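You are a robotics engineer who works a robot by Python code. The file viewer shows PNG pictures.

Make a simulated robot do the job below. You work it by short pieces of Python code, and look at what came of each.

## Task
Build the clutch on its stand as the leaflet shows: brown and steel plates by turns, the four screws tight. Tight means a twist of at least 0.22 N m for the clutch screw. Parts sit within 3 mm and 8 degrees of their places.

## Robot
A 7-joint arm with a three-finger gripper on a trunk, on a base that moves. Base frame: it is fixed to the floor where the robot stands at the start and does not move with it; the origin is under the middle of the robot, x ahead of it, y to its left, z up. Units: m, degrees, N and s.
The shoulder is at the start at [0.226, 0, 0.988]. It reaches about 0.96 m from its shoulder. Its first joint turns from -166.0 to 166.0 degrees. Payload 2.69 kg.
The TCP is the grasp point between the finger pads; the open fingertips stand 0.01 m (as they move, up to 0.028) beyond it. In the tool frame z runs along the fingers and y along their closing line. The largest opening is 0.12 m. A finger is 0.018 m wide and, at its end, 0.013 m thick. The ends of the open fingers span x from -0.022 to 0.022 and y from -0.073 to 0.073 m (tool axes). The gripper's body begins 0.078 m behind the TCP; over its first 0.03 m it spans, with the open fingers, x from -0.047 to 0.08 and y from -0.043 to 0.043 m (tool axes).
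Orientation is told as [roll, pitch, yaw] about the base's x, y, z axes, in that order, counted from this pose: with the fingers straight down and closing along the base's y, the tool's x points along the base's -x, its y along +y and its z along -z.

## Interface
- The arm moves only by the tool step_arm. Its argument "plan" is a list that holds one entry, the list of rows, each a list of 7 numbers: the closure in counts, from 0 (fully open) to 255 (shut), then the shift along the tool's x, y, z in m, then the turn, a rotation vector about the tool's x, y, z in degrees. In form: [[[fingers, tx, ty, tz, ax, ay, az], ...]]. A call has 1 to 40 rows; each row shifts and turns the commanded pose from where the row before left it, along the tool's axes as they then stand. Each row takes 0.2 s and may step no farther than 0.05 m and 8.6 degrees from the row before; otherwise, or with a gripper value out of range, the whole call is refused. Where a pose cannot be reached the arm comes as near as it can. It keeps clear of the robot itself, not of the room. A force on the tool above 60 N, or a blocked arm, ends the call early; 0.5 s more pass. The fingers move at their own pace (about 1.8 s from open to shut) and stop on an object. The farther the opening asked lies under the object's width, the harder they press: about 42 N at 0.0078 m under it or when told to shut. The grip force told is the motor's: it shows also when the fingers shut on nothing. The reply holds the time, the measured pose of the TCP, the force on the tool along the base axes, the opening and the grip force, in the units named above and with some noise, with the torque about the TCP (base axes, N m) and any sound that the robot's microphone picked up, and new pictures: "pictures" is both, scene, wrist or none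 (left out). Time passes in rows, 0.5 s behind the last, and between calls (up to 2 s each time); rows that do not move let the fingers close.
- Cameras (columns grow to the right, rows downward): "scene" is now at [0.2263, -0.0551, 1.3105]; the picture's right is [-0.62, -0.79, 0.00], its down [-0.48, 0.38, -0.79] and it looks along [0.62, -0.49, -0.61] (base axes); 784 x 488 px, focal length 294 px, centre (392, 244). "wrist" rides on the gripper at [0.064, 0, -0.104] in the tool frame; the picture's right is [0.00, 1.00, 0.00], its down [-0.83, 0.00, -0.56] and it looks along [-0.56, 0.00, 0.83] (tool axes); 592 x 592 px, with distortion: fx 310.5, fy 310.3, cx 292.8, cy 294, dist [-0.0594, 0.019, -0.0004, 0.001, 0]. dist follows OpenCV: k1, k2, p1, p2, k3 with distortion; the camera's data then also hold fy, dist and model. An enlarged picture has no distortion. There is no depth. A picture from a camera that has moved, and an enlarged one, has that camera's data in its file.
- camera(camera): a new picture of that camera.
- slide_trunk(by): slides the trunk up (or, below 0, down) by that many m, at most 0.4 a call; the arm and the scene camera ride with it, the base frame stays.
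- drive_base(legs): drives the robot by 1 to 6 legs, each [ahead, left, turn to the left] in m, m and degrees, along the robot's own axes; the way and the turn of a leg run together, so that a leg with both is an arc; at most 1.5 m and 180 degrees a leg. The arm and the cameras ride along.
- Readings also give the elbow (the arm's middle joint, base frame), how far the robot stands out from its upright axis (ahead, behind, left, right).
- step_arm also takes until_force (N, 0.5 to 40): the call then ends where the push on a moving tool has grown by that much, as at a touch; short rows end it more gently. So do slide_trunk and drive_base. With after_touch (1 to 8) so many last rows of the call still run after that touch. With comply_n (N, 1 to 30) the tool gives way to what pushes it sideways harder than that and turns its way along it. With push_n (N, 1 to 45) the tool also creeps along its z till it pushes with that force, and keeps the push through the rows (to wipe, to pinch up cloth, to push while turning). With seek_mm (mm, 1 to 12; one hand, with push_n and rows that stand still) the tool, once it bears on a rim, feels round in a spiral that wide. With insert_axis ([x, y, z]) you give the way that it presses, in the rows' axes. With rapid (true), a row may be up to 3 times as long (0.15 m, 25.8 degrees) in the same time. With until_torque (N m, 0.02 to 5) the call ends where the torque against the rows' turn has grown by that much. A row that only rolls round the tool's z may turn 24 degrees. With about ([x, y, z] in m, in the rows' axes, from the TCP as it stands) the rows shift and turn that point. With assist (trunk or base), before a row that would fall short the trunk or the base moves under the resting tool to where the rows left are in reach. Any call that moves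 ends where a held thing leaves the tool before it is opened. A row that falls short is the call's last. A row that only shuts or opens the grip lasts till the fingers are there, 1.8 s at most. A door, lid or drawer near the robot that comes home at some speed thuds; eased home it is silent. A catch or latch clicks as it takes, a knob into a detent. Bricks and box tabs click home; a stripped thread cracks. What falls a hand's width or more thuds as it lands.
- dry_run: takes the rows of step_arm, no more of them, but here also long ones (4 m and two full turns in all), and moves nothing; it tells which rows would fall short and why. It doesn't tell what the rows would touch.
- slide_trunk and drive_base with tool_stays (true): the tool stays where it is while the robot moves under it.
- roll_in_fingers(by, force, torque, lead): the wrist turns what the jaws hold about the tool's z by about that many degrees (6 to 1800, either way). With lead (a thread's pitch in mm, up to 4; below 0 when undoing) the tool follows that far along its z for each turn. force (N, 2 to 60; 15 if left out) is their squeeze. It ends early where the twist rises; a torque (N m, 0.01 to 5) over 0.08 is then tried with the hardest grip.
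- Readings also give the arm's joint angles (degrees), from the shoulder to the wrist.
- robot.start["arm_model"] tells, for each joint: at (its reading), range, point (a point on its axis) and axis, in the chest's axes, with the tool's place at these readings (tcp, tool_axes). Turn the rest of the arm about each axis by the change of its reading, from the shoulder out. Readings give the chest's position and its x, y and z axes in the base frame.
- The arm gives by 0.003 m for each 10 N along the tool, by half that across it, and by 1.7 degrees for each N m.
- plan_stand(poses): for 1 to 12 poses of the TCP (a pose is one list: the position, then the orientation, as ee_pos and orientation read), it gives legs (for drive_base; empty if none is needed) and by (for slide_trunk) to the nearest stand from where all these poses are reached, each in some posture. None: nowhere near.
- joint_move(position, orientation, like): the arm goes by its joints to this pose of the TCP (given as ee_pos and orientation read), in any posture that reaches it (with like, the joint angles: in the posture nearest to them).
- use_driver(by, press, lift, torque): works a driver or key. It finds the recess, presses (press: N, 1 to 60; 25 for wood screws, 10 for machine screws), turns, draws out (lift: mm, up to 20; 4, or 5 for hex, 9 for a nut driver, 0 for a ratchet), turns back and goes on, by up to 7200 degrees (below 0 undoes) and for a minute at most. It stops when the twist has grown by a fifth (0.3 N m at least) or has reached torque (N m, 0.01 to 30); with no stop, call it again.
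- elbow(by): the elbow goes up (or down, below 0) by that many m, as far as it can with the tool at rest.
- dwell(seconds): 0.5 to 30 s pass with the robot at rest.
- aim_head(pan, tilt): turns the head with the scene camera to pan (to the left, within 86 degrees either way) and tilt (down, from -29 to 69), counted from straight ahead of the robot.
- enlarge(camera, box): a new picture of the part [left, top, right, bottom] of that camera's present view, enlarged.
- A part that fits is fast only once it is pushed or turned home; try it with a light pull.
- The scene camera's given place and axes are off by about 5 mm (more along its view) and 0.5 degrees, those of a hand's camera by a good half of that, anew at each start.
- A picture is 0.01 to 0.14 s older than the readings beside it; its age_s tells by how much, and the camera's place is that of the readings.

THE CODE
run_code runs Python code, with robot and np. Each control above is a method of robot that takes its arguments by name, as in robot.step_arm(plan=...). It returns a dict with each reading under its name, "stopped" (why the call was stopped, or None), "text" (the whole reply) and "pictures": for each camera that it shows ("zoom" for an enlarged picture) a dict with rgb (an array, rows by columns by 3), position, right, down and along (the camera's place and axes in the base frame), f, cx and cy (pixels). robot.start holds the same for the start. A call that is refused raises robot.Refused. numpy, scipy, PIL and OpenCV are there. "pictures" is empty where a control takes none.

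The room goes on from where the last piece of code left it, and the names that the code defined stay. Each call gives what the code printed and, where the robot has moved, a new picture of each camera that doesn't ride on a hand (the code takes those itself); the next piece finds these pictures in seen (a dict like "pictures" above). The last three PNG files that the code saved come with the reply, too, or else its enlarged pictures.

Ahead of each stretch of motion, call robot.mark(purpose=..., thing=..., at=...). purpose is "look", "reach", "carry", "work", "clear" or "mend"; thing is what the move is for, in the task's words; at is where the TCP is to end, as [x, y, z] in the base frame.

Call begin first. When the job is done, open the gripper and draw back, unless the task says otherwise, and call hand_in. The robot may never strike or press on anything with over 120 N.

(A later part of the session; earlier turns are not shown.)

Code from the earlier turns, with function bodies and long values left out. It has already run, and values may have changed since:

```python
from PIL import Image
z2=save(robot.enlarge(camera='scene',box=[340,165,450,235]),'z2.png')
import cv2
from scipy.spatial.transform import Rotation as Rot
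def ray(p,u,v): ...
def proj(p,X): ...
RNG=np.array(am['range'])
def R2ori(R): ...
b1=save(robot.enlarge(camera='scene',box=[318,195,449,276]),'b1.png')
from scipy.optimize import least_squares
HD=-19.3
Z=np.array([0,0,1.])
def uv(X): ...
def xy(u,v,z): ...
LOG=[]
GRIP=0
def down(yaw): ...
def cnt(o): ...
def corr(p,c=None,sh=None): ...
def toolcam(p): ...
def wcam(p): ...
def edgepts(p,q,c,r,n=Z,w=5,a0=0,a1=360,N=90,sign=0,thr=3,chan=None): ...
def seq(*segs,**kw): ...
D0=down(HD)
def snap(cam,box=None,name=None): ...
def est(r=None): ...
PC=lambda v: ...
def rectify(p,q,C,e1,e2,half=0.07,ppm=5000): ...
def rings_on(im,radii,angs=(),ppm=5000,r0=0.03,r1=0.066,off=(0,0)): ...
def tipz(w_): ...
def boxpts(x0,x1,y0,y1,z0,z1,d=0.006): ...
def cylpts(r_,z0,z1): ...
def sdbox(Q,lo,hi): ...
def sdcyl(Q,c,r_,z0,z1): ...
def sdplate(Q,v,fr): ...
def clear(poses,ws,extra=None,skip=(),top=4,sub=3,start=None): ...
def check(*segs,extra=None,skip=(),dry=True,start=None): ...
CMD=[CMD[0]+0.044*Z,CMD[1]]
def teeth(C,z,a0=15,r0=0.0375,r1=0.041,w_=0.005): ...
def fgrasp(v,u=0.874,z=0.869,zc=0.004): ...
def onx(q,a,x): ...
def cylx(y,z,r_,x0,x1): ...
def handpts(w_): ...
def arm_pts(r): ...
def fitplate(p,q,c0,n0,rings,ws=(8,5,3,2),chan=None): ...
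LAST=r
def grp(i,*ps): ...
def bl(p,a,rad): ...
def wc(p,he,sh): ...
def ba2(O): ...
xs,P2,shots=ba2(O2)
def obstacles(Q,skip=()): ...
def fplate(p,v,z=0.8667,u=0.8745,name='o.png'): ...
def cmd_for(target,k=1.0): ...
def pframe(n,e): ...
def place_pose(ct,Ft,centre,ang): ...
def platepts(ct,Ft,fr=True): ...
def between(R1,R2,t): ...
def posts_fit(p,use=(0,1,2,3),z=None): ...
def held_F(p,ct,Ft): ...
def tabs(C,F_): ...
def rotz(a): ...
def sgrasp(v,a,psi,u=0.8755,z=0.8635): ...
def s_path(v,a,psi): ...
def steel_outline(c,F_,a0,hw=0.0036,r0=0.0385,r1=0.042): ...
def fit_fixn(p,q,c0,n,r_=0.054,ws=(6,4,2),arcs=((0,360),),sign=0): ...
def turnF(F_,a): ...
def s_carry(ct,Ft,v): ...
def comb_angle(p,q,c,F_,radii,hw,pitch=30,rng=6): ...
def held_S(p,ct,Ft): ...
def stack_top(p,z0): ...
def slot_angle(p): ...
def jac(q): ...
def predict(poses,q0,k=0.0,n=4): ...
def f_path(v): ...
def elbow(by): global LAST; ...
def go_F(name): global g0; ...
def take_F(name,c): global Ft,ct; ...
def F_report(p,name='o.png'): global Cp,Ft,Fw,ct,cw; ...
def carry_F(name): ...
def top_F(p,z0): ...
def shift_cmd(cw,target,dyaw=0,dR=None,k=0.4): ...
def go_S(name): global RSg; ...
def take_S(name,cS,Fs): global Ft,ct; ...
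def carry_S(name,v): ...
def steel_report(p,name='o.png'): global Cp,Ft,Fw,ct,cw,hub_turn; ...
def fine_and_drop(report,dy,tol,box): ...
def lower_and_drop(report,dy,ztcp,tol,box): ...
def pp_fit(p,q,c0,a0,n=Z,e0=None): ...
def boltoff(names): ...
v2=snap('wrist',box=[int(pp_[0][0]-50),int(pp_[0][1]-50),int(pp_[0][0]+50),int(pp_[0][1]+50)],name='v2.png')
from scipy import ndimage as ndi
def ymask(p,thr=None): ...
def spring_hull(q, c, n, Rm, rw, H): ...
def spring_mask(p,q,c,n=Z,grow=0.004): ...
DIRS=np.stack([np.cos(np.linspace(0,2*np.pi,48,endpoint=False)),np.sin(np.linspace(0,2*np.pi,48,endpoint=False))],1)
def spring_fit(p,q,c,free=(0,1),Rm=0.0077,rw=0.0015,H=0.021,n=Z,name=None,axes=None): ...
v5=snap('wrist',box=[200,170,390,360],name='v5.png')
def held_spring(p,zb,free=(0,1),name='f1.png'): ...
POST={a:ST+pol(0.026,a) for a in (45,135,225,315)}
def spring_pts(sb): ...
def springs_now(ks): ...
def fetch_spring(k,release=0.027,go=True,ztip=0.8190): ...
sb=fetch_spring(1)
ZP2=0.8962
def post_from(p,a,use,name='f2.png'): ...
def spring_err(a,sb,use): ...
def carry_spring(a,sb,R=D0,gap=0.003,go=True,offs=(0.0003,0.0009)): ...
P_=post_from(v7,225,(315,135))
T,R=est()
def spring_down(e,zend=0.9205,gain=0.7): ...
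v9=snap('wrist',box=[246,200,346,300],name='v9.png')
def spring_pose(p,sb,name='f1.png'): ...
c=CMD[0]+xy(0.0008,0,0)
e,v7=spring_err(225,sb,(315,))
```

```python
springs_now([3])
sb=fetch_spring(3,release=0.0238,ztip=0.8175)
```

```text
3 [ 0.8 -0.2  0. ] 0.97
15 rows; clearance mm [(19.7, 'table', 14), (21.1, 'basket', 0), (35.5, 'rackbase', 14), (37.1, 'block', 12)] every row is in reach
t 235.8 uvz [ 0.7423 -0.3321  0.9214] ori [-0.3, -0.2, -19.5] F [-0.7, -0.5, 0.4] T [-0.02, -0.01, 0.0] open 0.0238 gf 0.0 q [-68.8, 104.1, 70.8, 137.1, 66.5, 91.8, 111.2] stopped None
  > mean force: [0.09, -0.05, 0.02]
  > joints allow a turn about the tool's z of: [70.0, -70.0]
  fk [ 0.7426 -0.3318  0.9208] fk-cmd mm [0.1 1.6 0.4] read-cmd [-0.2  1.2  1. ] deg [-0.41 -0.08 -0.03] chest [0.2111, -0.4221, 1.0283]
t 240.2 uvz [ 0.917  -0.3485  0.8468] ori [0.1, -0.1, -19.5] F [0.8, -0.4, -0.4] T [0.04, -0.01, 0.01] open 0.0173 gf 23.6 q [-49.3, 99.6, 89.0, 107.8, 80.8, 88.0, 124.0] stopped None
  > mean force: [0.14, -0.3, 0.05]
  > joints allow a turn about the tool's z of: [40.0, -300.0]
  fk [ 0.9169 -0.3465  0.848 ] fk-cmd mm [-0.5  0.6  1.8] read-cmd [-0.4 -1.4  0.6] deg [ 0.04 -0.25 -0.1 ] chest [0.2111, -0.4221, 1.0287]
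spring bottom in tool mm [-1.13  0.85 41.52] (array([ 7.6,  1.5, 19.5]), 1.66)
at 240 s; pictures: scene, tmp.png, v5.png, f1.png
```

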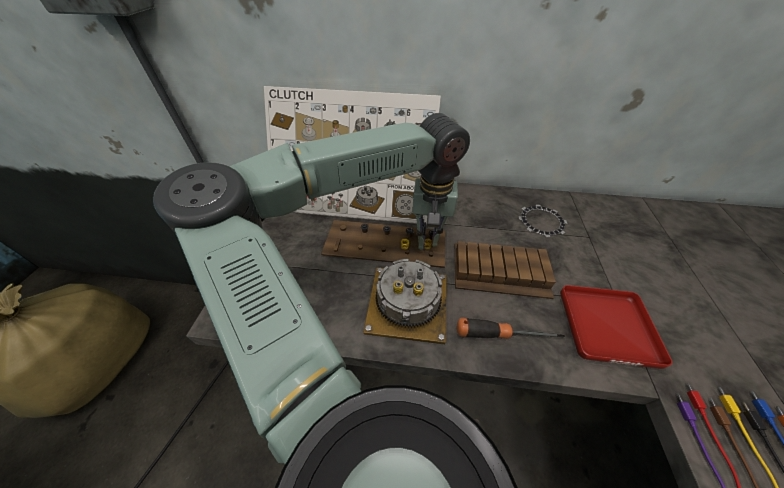

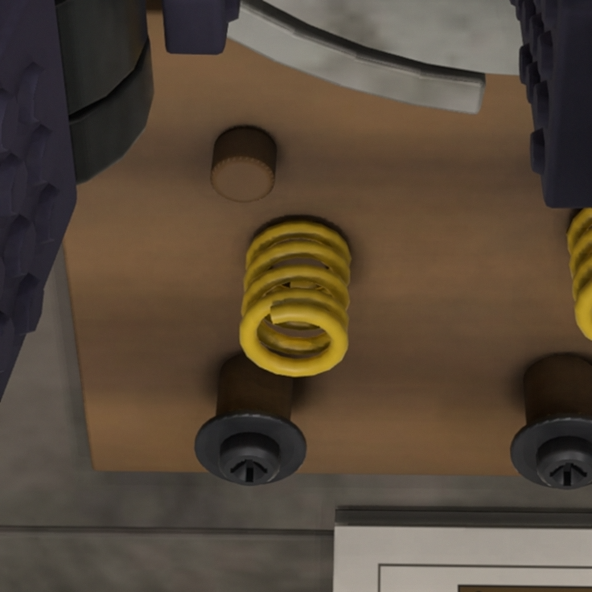

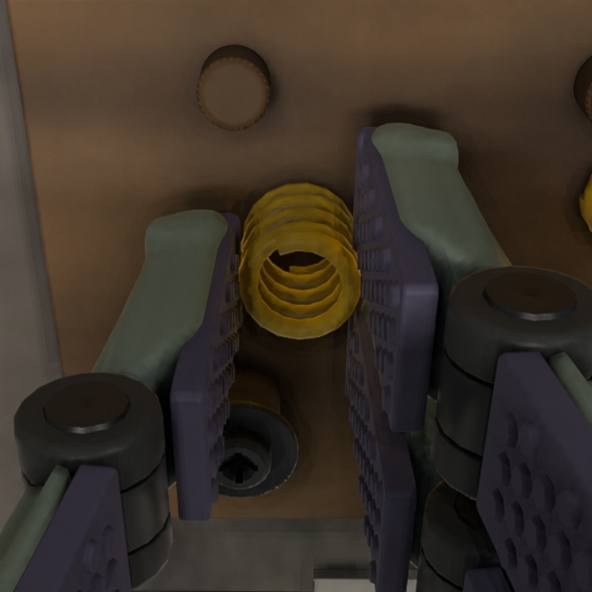

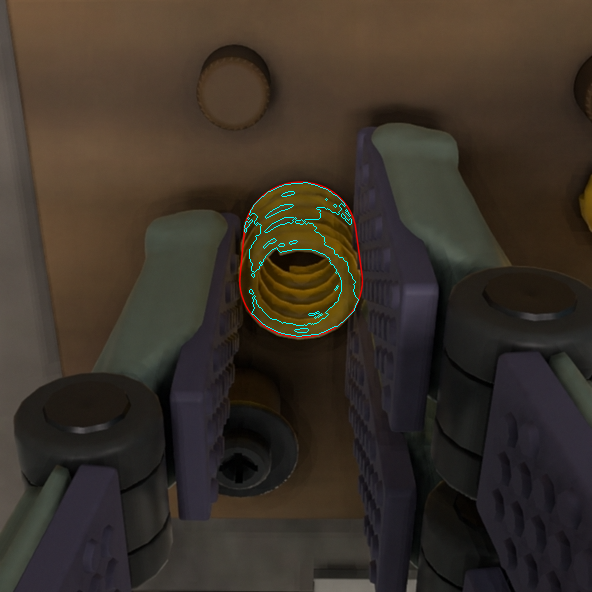

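```python
spring_pose(v5 if False else snap('wrist',box=[246,200,346,300],name='tmp.png'),sb)
sb=np.array([-0.0003,0.0007,0.040])
tg=carry_spring(315,sb,gap=0.004,offs=(0.0003,0.0012))
e,v7=spring_err(315,sb,(225,))
print('off',np.round(uv(est()[0]-CMD[0])*1000,1))
```

```text
bottom [-0.95  0.87 41.29] tilt 1.3 [-0.19  0.02 22.12 -0.23] 3.0221283775568994
14 rows; clearance mm [(3.5, 'posts', 13), (28.0, 'basket', 13), (46.4, 'rackbase', 0), (47.1, 'block', 0)] every row is in reach
t 243.3 uvz [ 0.7785 -0.334   0.9401] ori [0.1, -0.1, -19.5] F [-0.1, 0.2, 0.3] T [-0.01, 0.01, 0.0] open 0.0173 gf 22.7 q [-65.0, 105.5, 71.1, 129.7, 66.3, 94.0, 114.3] stopped None
  > joints allow a turn about the tool's z of: [60.0, -80.0]
  fk [ 0.7787 -0.3325  0.9405] fk-cmd mm [-0.1  1.   0.3] read-cmd [-0.3 -0.4 -0.1] deg [ 0.04 -0.25 -0.1 ] chest [0.2111, -0.4221, 1.0287]
  from 225 [ 0.7797 -0.3319  0.8962] (0.182, 75)
spring - post mm (u,v,z) [-0.62 -0.1   4.24]
off [-0.2  0.8  0.2]
at 243 s; pictures: scene, f1.png, tmp.png, f2.png
```

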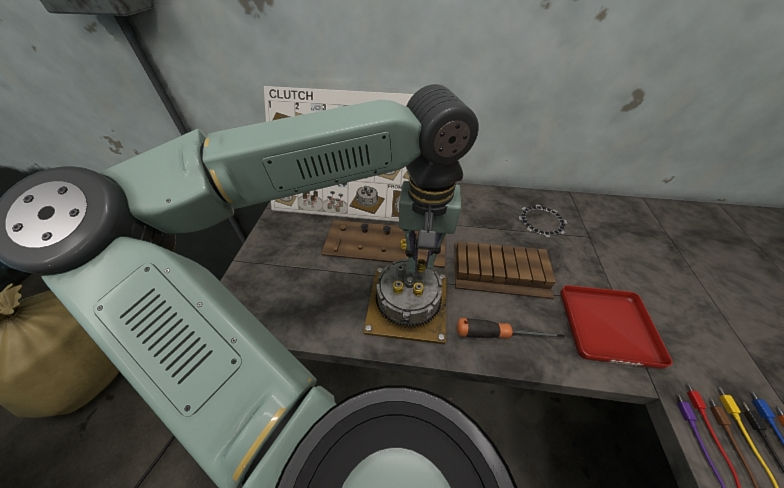

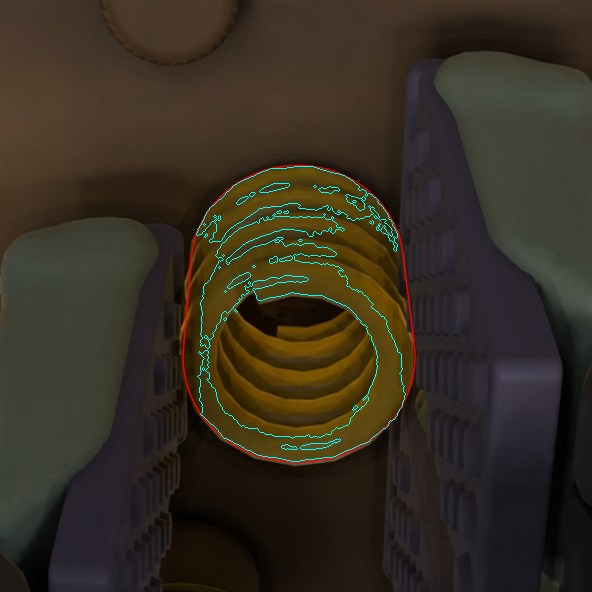

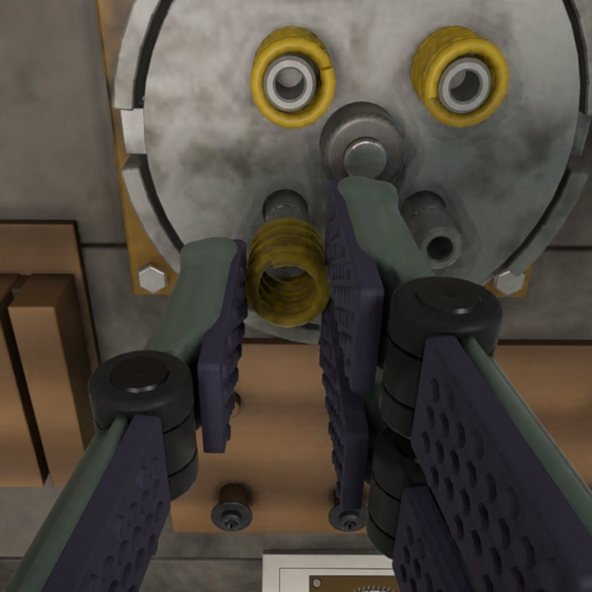

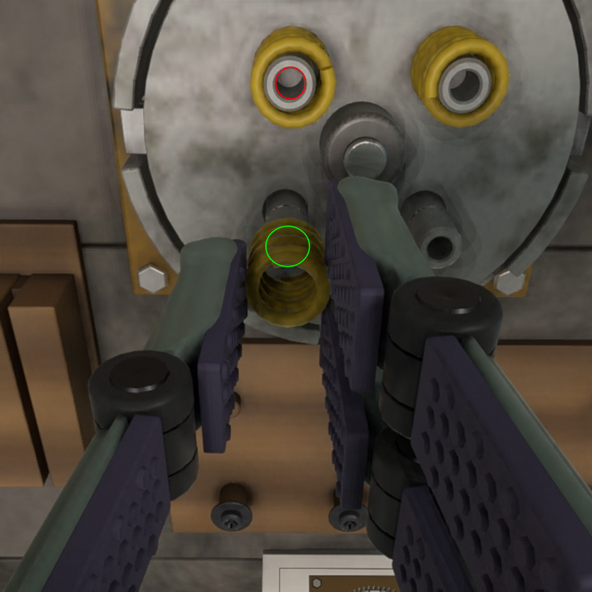

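```python
c=CMD[0]+xy(0.0003,0,0)
seq(([(c-0.008*Z,D0)],None,0.003),([(c-0.0195*Z,D0)],None,0.006),until_force=4)
e,v7=spring_err(315,sb,(225,))
```

```text
t 245.6 uvz [ 0.7791 -0.3333  0.921 ] ori [0.1, -0.1, -19.5] F [0.4, -0.7, -0.4] T [0.03, 0.0, 0.03] open 0.0173 gf 23.4 q [-64.8, 104.3, 73.7, 130.8, 68.8, 92.6, 113.9] stopped None
  > joints allow a turn about the tool's z of: [60.0, -100.0]
  fk [ 0.7798 -0.3327  0.9214] fk-cmd mm [0.6 0.8 0.7] read-cmd [-0.1  0.2  0.3] deg [ 0.07 -0.21 -0.1 ] chest [0.2111, -0.4221, 1.0287]
  from 225 [ 0.7798 -0.3314  0.8962] (0.106, 60)
spring - post mm (u,v,z) [  0.29  -0.63 -14.87]
at 246 s; pictures: scene, tmp.png, f2.png
```

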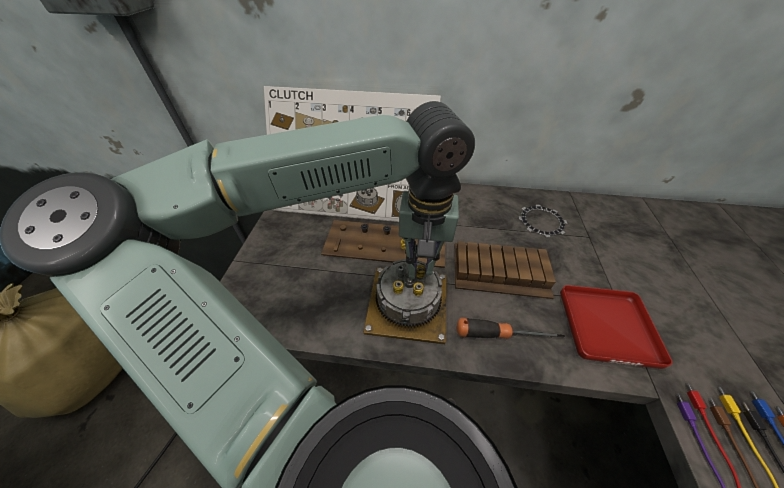

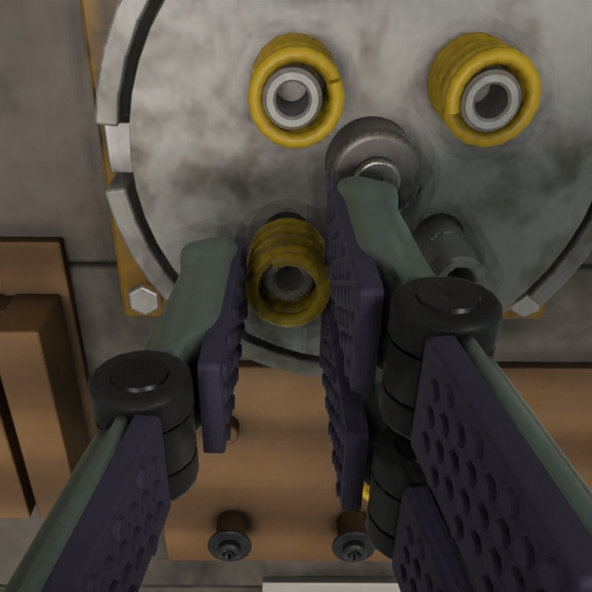

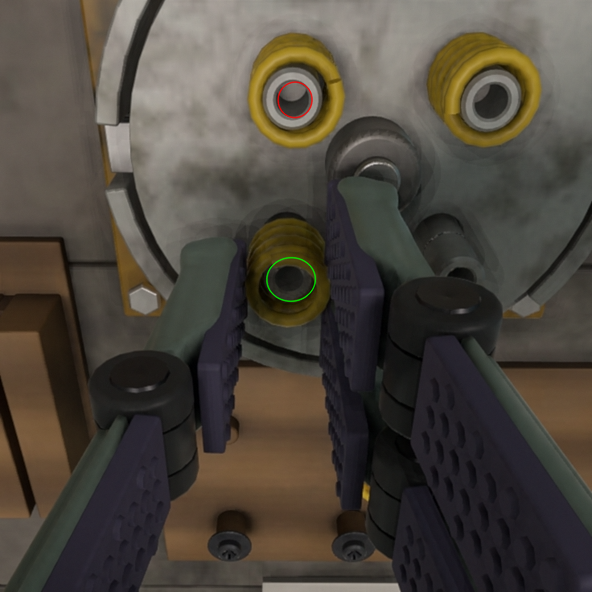

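```python
pb=proj(wcam(v7),POST[225]+ZP2*Z)[0];print(pb)
v10=snap('wrist',box=[250,125,350,225],name='v10.png')
sb=fetch_spring(2,release=0.026,ztip=0.8170)
```

```text
[294.3828  97.4338]
14 rows; clearance mm [(19.2, 'table', 13), (21.5, 'basket', 0), (71.0, 'leaflet', 13), (85.5, 'driver', 0)] every row is in reach
t 246.7 uvz [ 0.779  -0.3332  0.9208] ori [-0.4, -0.2, -19.3] F [0.5, 0.7, 1.2] T [-0.04, -0.02, 0.02] open 0.025 gf 0.0 q [-65.1, 103.9, 73.6, 130.9, 68.8, 92.4, 114.1] stopped None
  > mean force: [-0.13, -0.08, -0.05]
  > joints allow a turn about the tool's z of: [60.0, -100.0]
  fk [ 0.7795 -0.3328  0.9208] fk-cmd mm [0.3 0.8 0.1] read-cmd [-0.2  0.4  0.1] deg [-0.46 -0.03 -0.12] chest [0.2111, -0.4221, 1.0287]
t 250.9 uvz [ 0.9087 -0.2918  0.8454] ori [-0.3, -0.1, -19.3] F [0.0, 0.2, -0.4] T [0.03, 0.03, -0.05] open 0.0169 gf 23.6 q [-56.9, 97.6, 87.7, 109.3, 82.0, 89.2, 129.9] stopped None
  > mean force: [0.12, 0.07, 0.17]
  > joints allow a turn about the tool's z of: [40.0, -310.0]
  fk [ 0.9093 -0.2914  0.846 ] fk-cmd mm [-0.8  0.7  0.3] read-cmd [-1.4  0.3 -0.3] deg [-0.45 -0.1  -0.1 ] chest [0.2102, -0.4222, 1.0293]
spring bottom in tool mm [-0.88  0.95 39.6 ] (array([ 7.6,  1.5, 19.5]), 2.38)
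at 251 s; pictures: scene, v10.png, v5.png, f1.png
```

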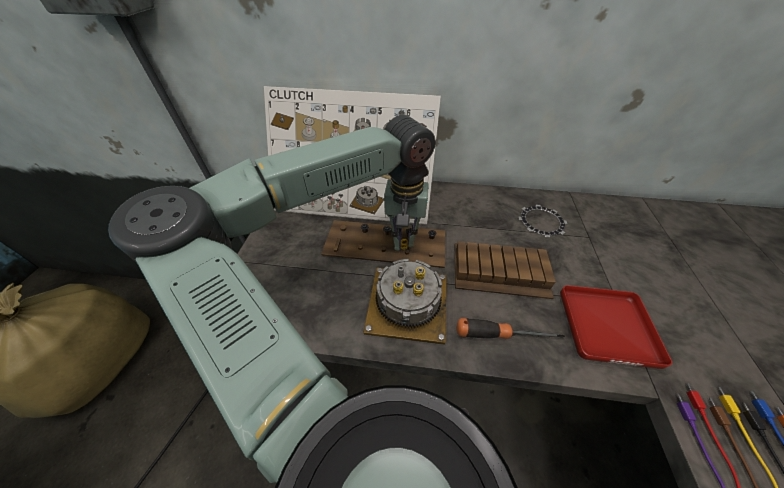

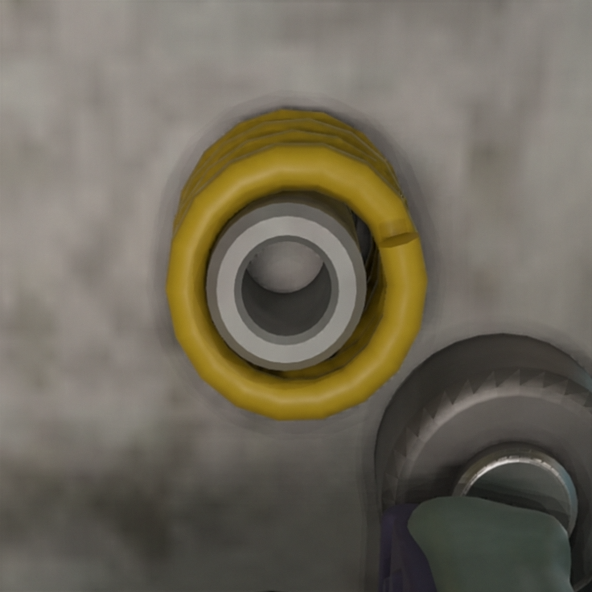

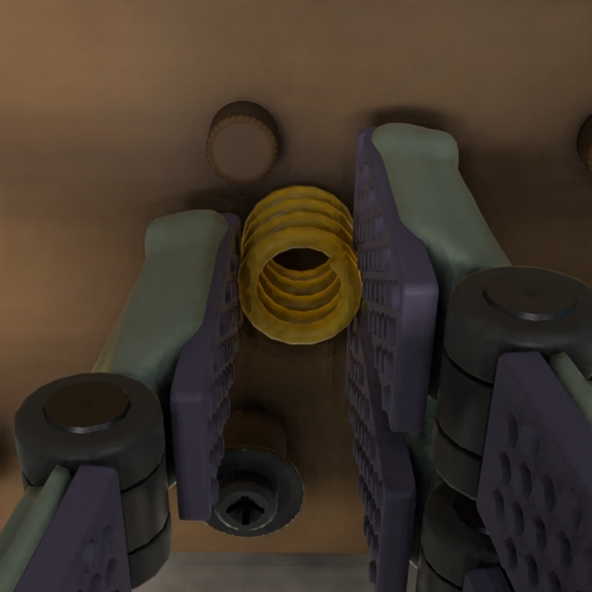

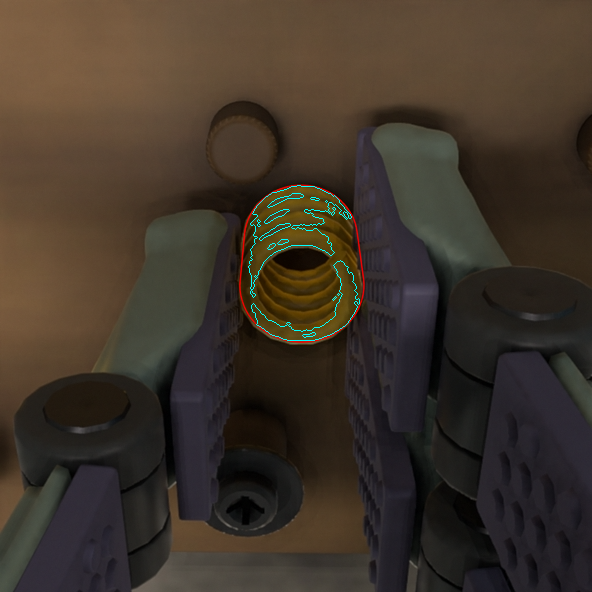

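```python
sb=np.array([-0.0003,0.0008,0.0383])
tg=carry_spring(45,sb,gap=0.004,offs=(0.0003,0.0010))
e,v7=spring_err(45,sb,(315,135,225))
print('off',np.round(uv(est()[0]-CMD[0])*1000,1))
```

```text
14 rows; clearance mm [(3.5, 'posts', 13), (28.0, 'basket', 13), (73.2, 'leaflet', 0), (99.4, 'rackbase', 0)] every row is in reach
t 254.0 uvz [ 0.7792 -0.2957  0.9392] ori [-0.3, -0.1, -19.3] F [0.1, -0.7, 0.1] T [0.02, 0.02, -0.02] open 0.0169 gf 23.6 q [-70.9, 103.9, 71.0, 129.6, 67.1, 94.8, 120.4] stopped None
  > joints allow a turn about the tool's z of: [50.0, -70.0]
  fk [ 0.7789 -0.2954  0.9384] fk-cmd mm [-0.2  1.2 -0.1] read-cmd [0.1 1.  0.7] deg [-0.39 -0.02 -0.16] chest [0.2102, -0.4222, 1.0298]
  from 315 [ 0.7792 -0.2947  0.8962] (0.052, 83)
  from 135 [ 0.7793 -0.2949  0.8962] (0.152, 72)
  from 225 [ 0.7795 -0.2946  0.8962] (0.104, 86)
spring - post mm (u,v,z) [ 0.02 -0.12  3.98]
off [-0.1  1.2 -0. ]
at 254 s; pictures: scene, tmp.png, f2.png
```

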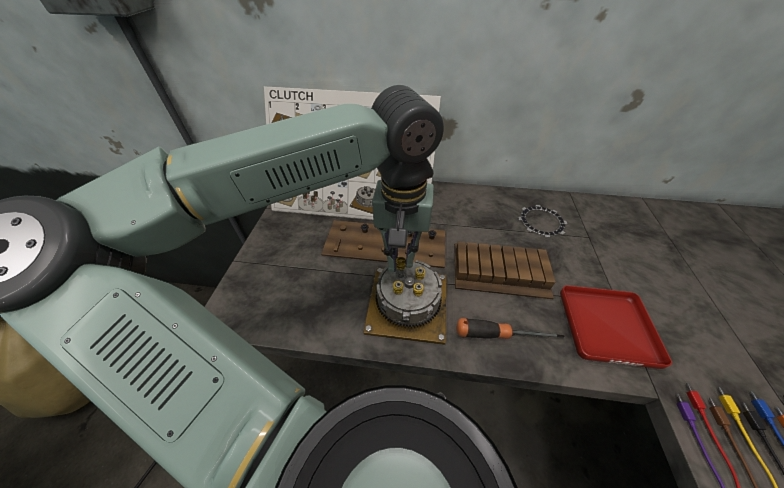

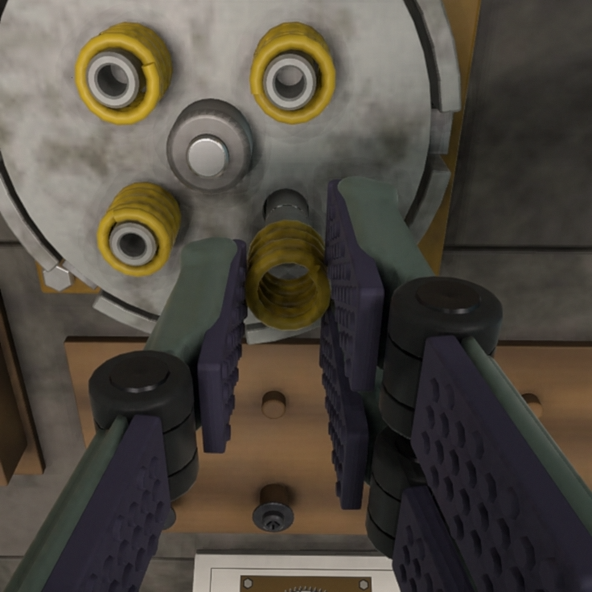

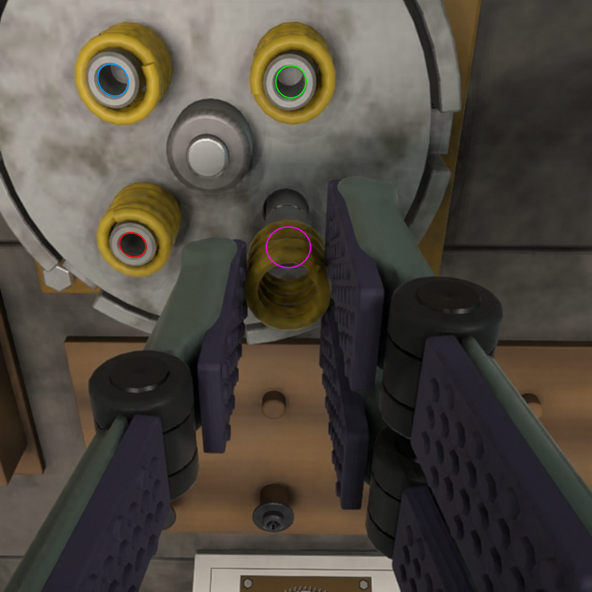

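```python
c=CMD[0].copy()
seq(([(c-0.008*Z,D0)],None,0.003),([(c-0.0195*Z,D0)],None,0.006),until_force=4)
e,v7=spring_err(45,sb,(315,225))
pc=proj(wcam(v7),P2['scr3'])[0]
vv=snap('wrist');pc=proj(wcam(vv),P2['scr3']-0.005*Z)[0];print(pc)
v11=snap('wrist',box=[int(pc[0]-35),int(pc[1]-35),int(pc[0]+35),int(pc[1]+35)],name='v11.png')
pc=proj(corr(snap('scene')),P2['scr1']-0.005*Z)[0]
v12=snap('scene',box=[int(pc[0]-40),int(pc[1]-25),int(pc[0]+40),int(pc[1]+25)],name='v12.png')
```

```text
t 256.3 uvz [ 0.7802 -0.2967  0.9194] ori [-0.4, -0.2, -19.4] F [0.2, 0.0, -0.6] T [-0.03, 0.01, -0.03] open 0.0169 gf 23.3 q [-71.1, 102.5, 73.6, 130.9, 69.7, 93.4, 120.1] stopped None
  > joints allow a turn about the tool's z of: [50.0, -80.0]
  fk [ 0.7789 -0.2942  0.9183] fk-cmd mm [-0.2  2.4 -0.7] read-cmd [ 1.1 -0.1  0.4] deg [-0.44  0.04 -0.07] chest [0.2102, -0.4222, 1.0298]
  from 315 [ 0.7792 -0.2944  0.8962] (0.057, 90)
  from 225 [ 0.7796 -0.2945  0.8962] (0.064, 90)
spring - post mm (u,v,z) [  0.13   0.4  -16.06]
[288.8568 382.2895]
at 256 s; pictures: scene, f2.png, v11.png, v12.png
```

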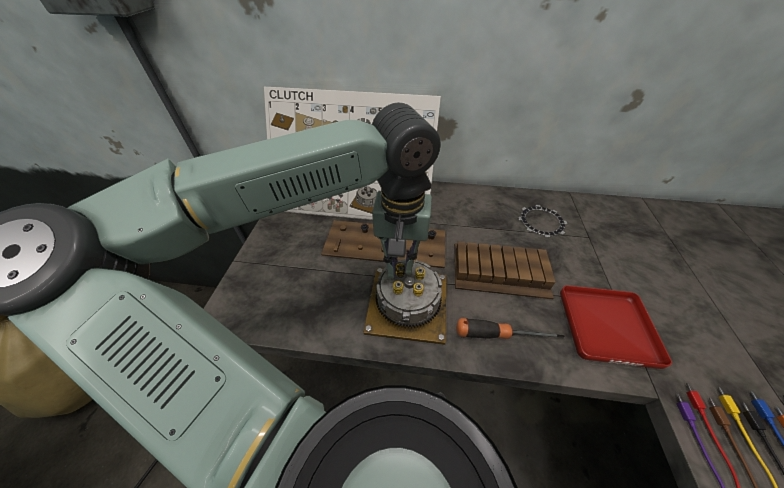

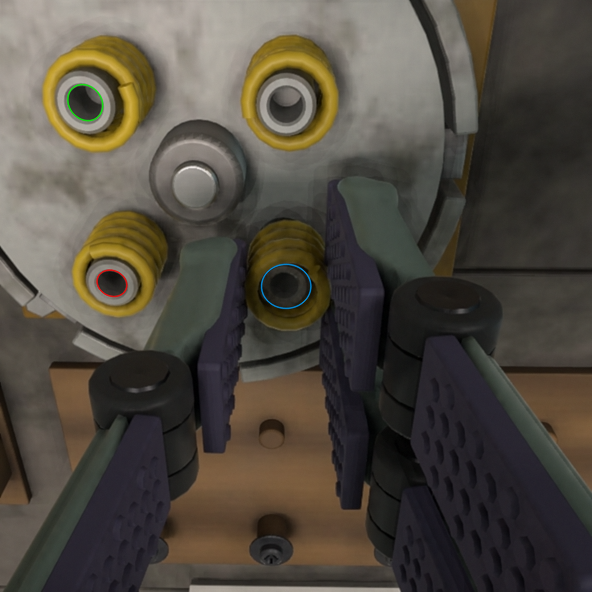

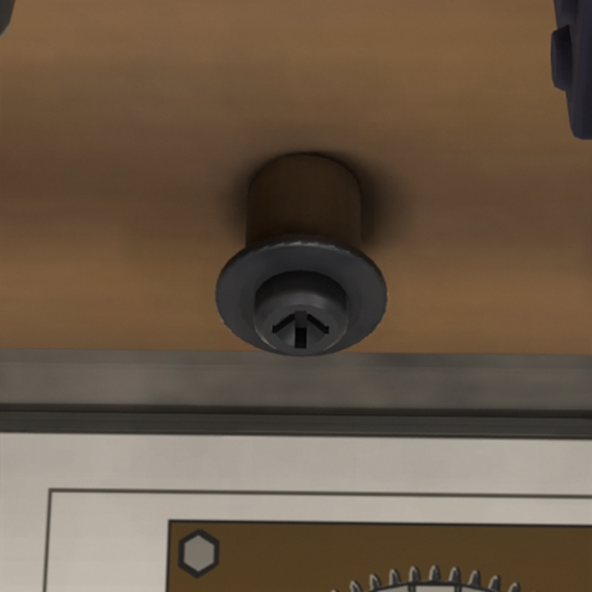

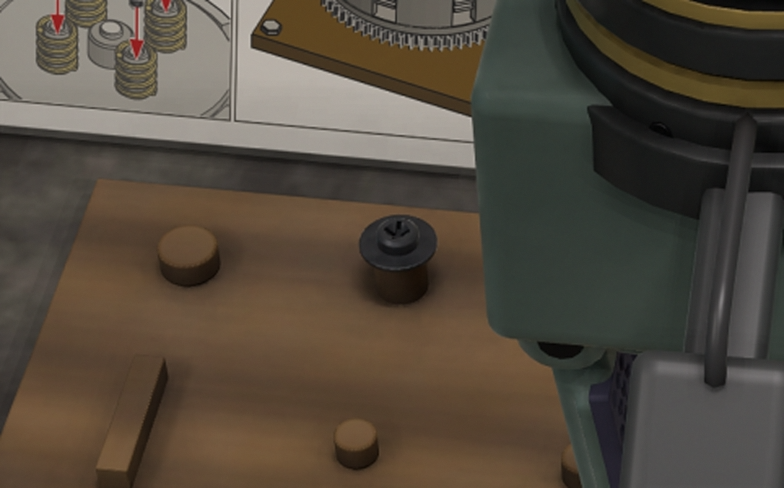

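```python
print(LAST['text'])
for ang in (-60,-100,-150,-200,-280,50):
    r=robot.dry_run(plan=[[[GRIP,0,0,-0.01,0,0,0]]+[[GRIP,0,0,0,0,0,ang/14]]*14]);print(ang,r['text'])
print(RNG)
```

```text
clock: 256.3
ee_pos: [0.6383, -0.5379, 0.9194]
orientation: [-0.4, -0.2, -19.4]
wrist_force: [0.2, 0.0, -0.6]
wrist_torque: [-0.03, 0.01, -0.03]
opening: 0.0169
gripper_force: 23.3
joint angles: [-71.1, 102.5, 73.6, 130.9, 69.7, 93.4, 120.1]
elbow: [0.5393, -0.189, 1.1194]
joints allow a turn about the tool's z of: [50.0, -80.0]
trunk travel left (down, up): [-0.606, 0.007]
robot x, y, heading: [0.0904, -0.3859, -16.9]
stands out: [0.616, 0.306, 0.387, 0.306]
chest position: [0.2102, -0.4222, 1.0298]
chest axes: [[0.9564, -0.292, -0.0001], [0.292, 0.9564, 0.0], [0.0, 0.0, 1.0]]
head pan, tilt: [5.0, 48.0]
-60 every row is in reach
-100 every row is in reach
-150 every row is in reach
-200 every row is in reach
-280 every row is in reach
50 every row is in reach
[[-164.  164.]
 [ -66.  124.]
 [-147.  147.]
 [   2.  147.]
 [-164.  164.]
 [-115.  115.]
 [-172.  172.]]
at 256 s; pictures: scene
```

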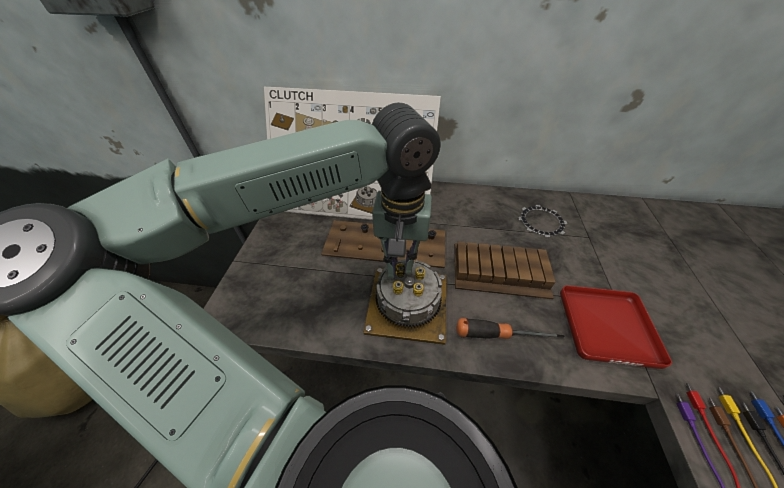

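```python
pz=POST[315]+0.93*Z
ps=[(pz,down(HD+y_)) for y_ in list(range(0,281,20))+list(range(260,-41,-20))]
for (p_,R_),o_,y_ in zip(ps,predict(ps,LAST['joint angles']),list(range(0,281,20))+list(range(260,-41,-20))): print(y_,np.round(o_[0]),o_[1])
for r_,c_ in LOG[-60:]:
    t=[l for l in r_['text'].split('\n') if l.startswith('joints allow')]
    if r_['joint angles'][6]<60: print(r_['joint angles'],t,r_['orientation'])
```

```text
0 [-65. 105.  73. 130.  67.  93. 115.] [ 0.6001 -0.0187  1.1334]
20 [-66. 108.  74. 130.  66.  90.  96.] [ 0.5929 -0.0216  1.1513]
40 [-67. 111.  75. 130.  64.  87.  77.] [ 0.5854 -0.026   1.17  ]
60 [-68. 115.  77. 130.  62.  84.  59.] [ 0.5776 -0.032   1.1894]
80 [-69. 119.  78. 130.  60.  80.  41.] [ 0.5695 -0.04    1.2095]
100 [-70. 123.  79. 130.  58.  77.  23.] [ 0.5611 -0.0501  1.23  ]
120 [-71. 124.  80. 130.  57.  75.   4.] [ 0.5579 -0.0532  1.2361]
140 [-71. 124.  80. 130.  57.  75. -16.] [ 0.5575 -0.053   1.2361]
160 [-71. 124.  80. 130.  57.  75. -36.] [ 0.5574 -0.0529  1.236 ]
180 [-71. 124.  80. 130.  57.  75. -56.] [ 0.5574 -0.0529  1.236 ]
200 [-71. 124.  80. 130.  57.  75. -76.] [ 0.5574 -0.0529  1.236 ]
220 [-71. 124.  80. 130.  57.  75. -96.] [ 0.5575 -0.0529  1.236 ]
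240 [ -71.  124.   80.  130.   57.   75. -116.] [ 0.5575 -0.053   1.236 ]
260 [ -71.  124.   80.  130.   57.   75. -136.] [ 0.5575 -0.053   1.236 ]
280 [ -71.  124.   80.  130.   57.   75. -156.] [ 0.5575 -0.053   1.236 ]
260 [ -70.  120.   78.  130.   60.   79. -138.] [ 0.5663 -0.0437  1.2174]
240 [ -69.  116.   77.  130.   62.   83. -120.] [ 0.5751 -0.0343  1.1957]
220 [ -68.  112.   76.  130.   64.   86. -102.] [ 0.5835 -0.0273  1.1748]
200 [-66. 109.  74. 130.  66.  89. -84.] [ 0.5916 -0.0223  1.1547]
180 [-65. 105.  73. 130.  67.  93. -65.] [ 0.5992 -0.019   1.1355]
160 [-64. 102.  72. 130.  69.  96. -46.] [ 0.6065 -0.0172  1.1173]
140 [-63.  99.  70. 130.  70.  99. -28.] [ 0.6134 -0.0166  1.1   ]
120 [-62.  97.  69. 130.  71. 101.  -9.] [ 0.6199 -0.017   1.0836]
100 [-61.  94.  68. 130.  72. 104.  11.] [ 0.626  -0.0184  1.068 ]
80 [-60.  92.  67. 130.  73. 107.  30.] [ 0.6318 -0.0206  1.0533]
60 [-59.  89.  66. 130.  74. 109.  49.] [ 0.6373 -0.0233  1.0394]
40 [-58.  87.  64. 130.  75. 111.  68.] [ 0.6424 -0.0267  1.0263]
20 [-57.  85.  63. 130.  76. 113.  88.] [ 0.6473 -0.0304  1.014 ]
0 [-56.  83.  62. 130.  77. 115. 107.] [ 0.6508 -0.0336  1.005 ]
-20 [-56.  83.  62. 130.  77. 115. 127.] [ 0.6515 -0.0343  1.0032]
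-40 [-56.  83.  62. 130.  77. 115. 147.] [ 0.6516 -0.0344  1.003 ]
[-64.5, 108.0, 77.9, 139.0, 76.8, 93.6, 39.2] ["joints allow a turn about the tool's z of: [130.0, -210.0]"] [0.1, -12.3, 48.3]
[-64.5, 108.0, 77.9, 139.1, 76.9, 93.6, 39.2] ["joints allow a turn about the tool's z of: [130.0, -210.0]"] [0.1, -12.3, 48.3]
[27.1, 115.4, 137.3, 70.1, 64.3, 115.0, 15.6] ["joints allow a turn about the tool's z of: [150.0, -190.0]"] [-8.5, -56.4, 77.6]
[23.3, 114.4, 134.8, 73.6, 67.0, 114.1, 13.8] ["joints allow a turn about the tool's z of: [150.0, -190.0]"] [-8.5, -56.5, 77.6]
[23.3, 114.4, 134.8, 73.6, 66.9, 114.0, 13.8] ["joints allow a turn about the tool's z of: [150.0, -190.0]"] [-8.6, -56.4, 77.6]
[-86.3, 76.2, 68.5, 136.4, 68.4, 85.1, 27.2] ["joints allow a turn about the tool's z of: [150.0, -180.0]"] [-0.4, 33.4, 84.1]
[-87.3, 74.8, 70.8, 137.0, 70.5, 84.7, 28.2] ["joints allow a turn about the tool's z of: [150.0, -190.0]"] [-0.4, 33.4, 84.3]
[-87.3, 74.8, 70.8, 137.0, 70.5, 84.7, 28.2] ["joints allow a turn about the tool's z of: [150.0, -190.0]"] [-0.4, 33.4, 84.3]
[-87.5, 74.7, 71.0, 137.2, 70.9, 84.4, 27.7] ["joints allow a turn about the tool's z of: [150.0, -190.0]"] [-0.5, 33.4, 84.6]
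[-87.6, 74.7, 71.0, 137.4, 70.9, 84.4, 27.7] ["joints allow a turn about the tool's z of: [150.0, -190.0]"] [-0.5, 33.4, 84.6]
[-87.7, 74.7, 71.0, 137.5, 70.9, 84.4, 27.7] ["joints allow a turn about the tool's z of: [150.0, -190.0]"] [-0.5, 33.4, 84.6]
[-94.6, 106.5, 83.7, 137.5, 51.9, 55.8, 43.8] [] [-0.5, 33.3, 84.7]
[-66.1, 109.5, 75.3, 138.5, 74.6, 93.0, 41.8] ["joints allow a turn about the tool's z of: [130.0, -100.0]"] [-0.7, -11.8, 47.5]
[-65.4, 108.9, 77.9, 139.5, 76.7, 91.7, 40.0] ["joints allow a turn about the tool's z of: [130.0, -120.0]"] [-0.8, -11.6, 47.9]
[-65.6, 108.8, 77.9, 139.6, 76.8, 91.7, 40.1] ["joints allow a turn about the tool's z of: [130.0, -120.0]"] [-0.8, -11.6, 47.9]
[-65.6, 108.8, 77.9, 139.6, 76.8, 91.7, 40.1] ["joints allow a turn about the tool's z of: [130.0, -120.0]"] [-0.8, -11.6, 47.9]
[22.2, 116.7, 134.2, 76.0, 66.2, 114.4, 13.7] ["joints allow a turn about the tool's z of: [150.0, -190.0]"] [-8.7, -56.6, 77.6]
[20.0, 116.4, 134.6, 79.1, 67.1, 112.1, 12.5] ["joints allow a turn about the tool's z of: [160.0, -180.0]"] [-8.7, -56.6, 77.7]
[19.8, 116.5, 134.5, 79.2, 67.1, 112.1, 12.7] ["joints allow a turn about the tool's z of: [160.0, -180.0]"] [-8.7, -56.6, 77.7]
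[-86.9, 77.1, 69.0, 136.3, 68.2, 84.3, 27.9] ["joints allow a turn about the tool's z of: [150.0, -170.0]"] [-0.8, 33.2, 84.0]
[-88.6, 75.2, 71.9, 137.8, 70.7, 83.6, 28.6] ["joints allow a turn about the tool's z of: [150.0, -190.0]"] [-0.7, 33.4, 84.3]
[-87.7, 75.5, 71.8, 137.4, 70.9, 83.4, 28.3] ["joints allow a turn about the tool's z of: [150.0, -190.0]"] [-0.6, 33.3, 84.3]
[-88.3, 75.3, 71.8, 137.5, 70.8, 83.5, 28.6] ["joints allow a turn about the tool's z of: [150.0, -190.0]"] [-0.7, 33.4, 84.3]
[-88.3, 75.3, 71.8, 137.5, 70.8, 83.6, 28.6] ["joints allow a turn about the tool's z of: [150.0, -190.0]"] [-0.7, 33.4, 84.3]
[-94.8, 106.9, 84.1, 137.4, 51.6, 55.4, 44.9] [] [-0.7, 33.4, 84.3]
[-65.9, 110.7, 76.0, 138.2, 73.8, 92.2, 41.5] ["joints allow a turn about the tool's z of: [130.0, -90.0]"] [-0.2, -11.7, 47.7]
[-65.6, 110.1, 78.2, 139.1, 75.8, 91.0, 40.2] ["joints allow a turn about the tool's z of: [130.0, -110.0]"] [-0.2, -11.6, 48.3]
[-65.6, 110.1, 78.2, 139.1, 75.8, 91.0, 40.2] ["joints allow a turn about the tool's z of: [130.0, -110.0]"] [-0.2, -11.6, 48.3]
at 256 s; pictures: none, as the robot has not moved
```

```python
SCR=[xy(0.9503,v_,0.8235) for v_ in (-0.1876,-0.2432,-0.299,-0.355)]
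GW=cnt(0.030)
def to_screw(k,yaw,release=None,zt=0.8575,go=True,zup=0.936):
    c0=uv(CMD[0]);R=down(HD+yaw);tg=SCR[k].copy();tg[2]=zt;tg=tg-R@np.array([0,0.0005,0]);m=uv(tg-xy(0.0,0.0006,0))
    d=m[:2]-c0[:2];d/=np.linalg.norm(d);y0=R2ori(CMD[1])[2]-HD;dy=(yaw-y0+180)%360-180
    g0=GRIP if release is None else cnt(release)
    wp=[(xy(c0[0],c0[1],zup),CMD[1]),(xy(*(c0[:2]+d*0.04),zup+0.012),down(HD+y0+0.25*dy)),(xy(*(m[:2]-d*0.04),0.925),down(HD+y0+0.85*dy)),(xy(m[0],m[1],zt+0.014),R)]
    b=[(wp,lambda f:g0 if f<1.3 else GW,0.028),([(xy(*m),R)],None,0.006)]
    cl,ok=check(([(CMD[0]+0.0001*Z,CMD[1])],g0,0.01),*b,skip=('pp','posts','board'))
    if go and ok and cl>2:
        if release is not None:
            robot.mark(purpose='clear',thing='spring',at=xy(c0[0],c0[1],zup).tolist());seq(('grip',g0,2))
        robot.mark(purpose='reach',thing='screw',at=(tg-0.009*Z).tolist());seq(*b)
to_screw(1,15,release=0.0238)
v13=snap('wrist',box=[220,190,370,340],name='v13.png')
```

```text
15 rows; clearance mm [(19.7, 'basket', 0), (30.8, 'table', 14), (45.9, 'leaflet', 14), (111.1, 'driver', 0)] every row is in reach
t 257.1 uvz [ 0.7803 -0.2967  0.9194] ori [-0.4, -0.2, -19.4] F [0.9, -0.5, -0.1] T [0.0, 0.02, -0.02] open 0.0231 gf 0.2 q [-71.0, 102.6, 73.6, 130.9, 69.7, 93.4, 120.1] stopped None
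  > mean force: [-0.11, -0.01, 0.13]
  > joints allow a turn about the tool's z of: [50.0, -80.0]
  fk [ 0.779  -0.2946  0.9185] fk-cmd mm [-0.1  2.  -0.5] read-cmd [ 1.2 -0.   0.4] deg [-0.36 -0.02 -0.17] chest [0.2102, -0.4222, 1.0298]
t 260.3 uvz [ 0.9528 -0.2422  0.8582] ori [-0.3, -0.2, -4.8] F [0.2, -0.1, 0.2] T [0.03, 0.0, 0.01] open 0.0303 gf 0.1 q [-56.6, 98.3, 88.0, 98.7, 81.4, 90.3, 125.6] stopped None
  > joints allow a turn about the tool's z of: [40.0, -300.0]
  fk [ 0.9516 -0.243   0.8574] fk-cmd mm [ 1.1  1.3 -0.1] read-cmd [2.4 2.1 0.7] deg [-0.4  -0.14 -0.57] chest [0.2102, -0.4222, 1.0298]
at 260 s; pictures: scene, v13.png
```

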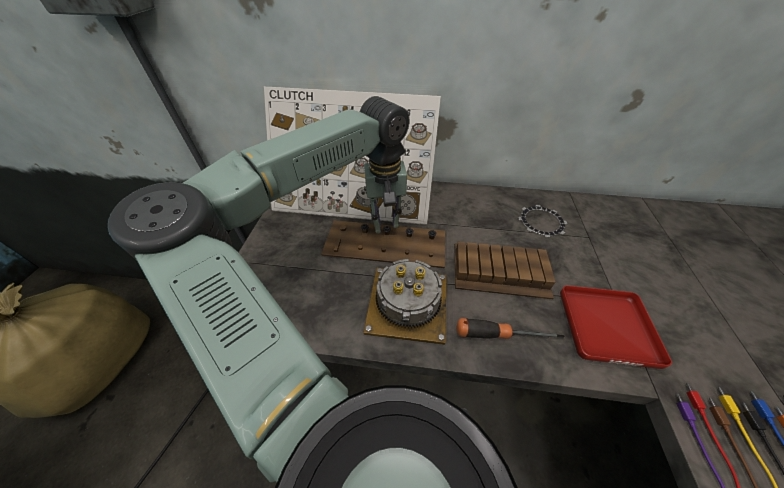

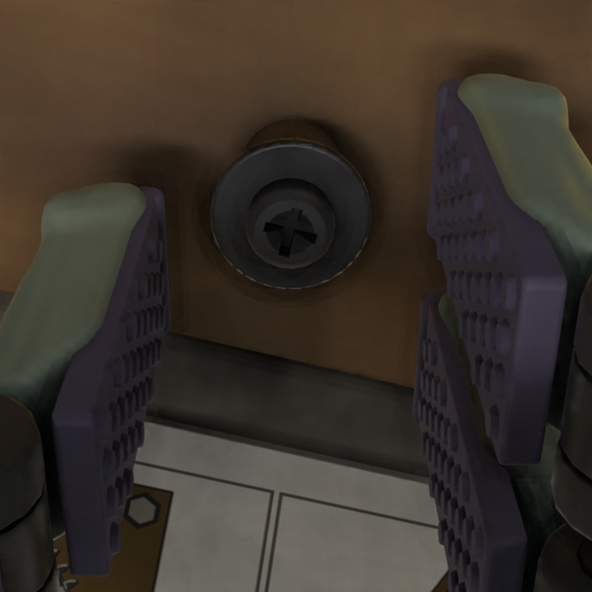

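```python
def flange_hull(q,c,n,r,th):
    # c = centre of flange top
    e1=np.cross(n,[0.3,0.9,0.1]);e1/=np.linalg.norm(e1);e2=np.cross(n,e1);a=np.linspace(0,2*np.pi,120,endpoint=False)
    rad=r*(np.cos(a)[:,None]*e1+np.sin(a)[:,None]*e2)
    return proj(q,np.concatenate([c+rad,c+rad-th*n]))
def flange_edges(p,q,c,n=Z,r=0.0095,w=6,arcs=((0,360),),chan=(1,0,-1),thr=0.8):
    return np.concatenate([e for e in [edgepts(p,q,c-0.0006*n,r,n,w,a,b,N=int(abs(b-a)/3),sign=1,thr=thr,chan=chan) for a,b in arcs] if len(e)])
def hull_dist(hp,pts):
    h=cv2.convexHull(hp.astype(np.float32))[:,0].astype(float);a=h;b=np.roll(h,-1,0);d=b-a;nn=np.stack([d[:,1],-d[:,0]],1);nn/=np.linalg.norm(nn,axis=1)[:,None]
    nn*=np.sign(((a-h.mean(0))*nn).sum(1))[:,None];return ((pts[:,None]-a[None])*nn[None]).sum(2).max(1)
views=[(v13,wcam(v13),1),(b1,corr(b1),1),(z2,corr(z2),1),(v11,wcam(v11),2),(v12,corr(v12),0),(v2,wcam(v2),0)]
for p_,q_,k in views:
    c=SCR[k].copy();x=np.array([0,0,0.0095,0.0012])
    for w_ in (10,5,3):
        pts=flange_edges(p_,q_,c+xy(x[0],x[1],0),w=w_ if p_['f']>1000 and p_ is not b1 and p_ is not z2 else w_/2,r=x[2])
        s=least_squares(lambda y:hull_dist(flange_hull(q_,c+xy(y[0],y[1],0),Z,y[2],y[3]),pts),x,x_scale=.001,loss='cauchy',f_scale=.5);x=s.x
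    print(k,np.round(x*1000,2),len(pts),round(np.median(np.abs(s.fun)),2))
    if p_ is v13:
        im=p_['rgb'].copy();cv2.polylines(im,[np.round(cv2.convexHull(flange_hull(q_,c+xy(x[0],x[1],0),Z,x[2],x[3]).astype(np.float32))*16).astype(np.int32)],True,(255,0,0),1,cv2.LINE_AA,4);Image.fromarray(im).save('f1.png')
qt=toolcam(v13)
for nm,px,xx in (('thumb',(163,188),0.009),('finger',(443,82),0.0215)):
    o_,d_=ray(qt,*px);X=o_+d_*(xx-o_[0])/d_[0];print(nm,np.round(X*1000,1))
pc=proj(corr(snap('scene')),SCR[1])[0]
v14=snap('scene',box=[int(pc[0]-40),int(pc[1]-30),int(pc[0]+40),int(pc[1]+20)],name='v14.png')
```

```text
1 [ 0.09 -0.78  9.78  0.38] 117 0.28
1 [-0.1   0.21  9.86  0.55] 114 0.15
1 [-0.79  0.45  9.73  0.77] 95 0.17
2 [-2.3  -0.27  9.7   0.  ] 40 0.43
0 [-0.09  0.42  9.9   0.52] 120 0.16
0 [-0.07 -0.29  9.81 -0.  ] 41 0.4
thumb [  9.  -15.   25.8]
finger [21.5 15.8 25.8]
at 260 s; pictures: f1.png, v14.png
```

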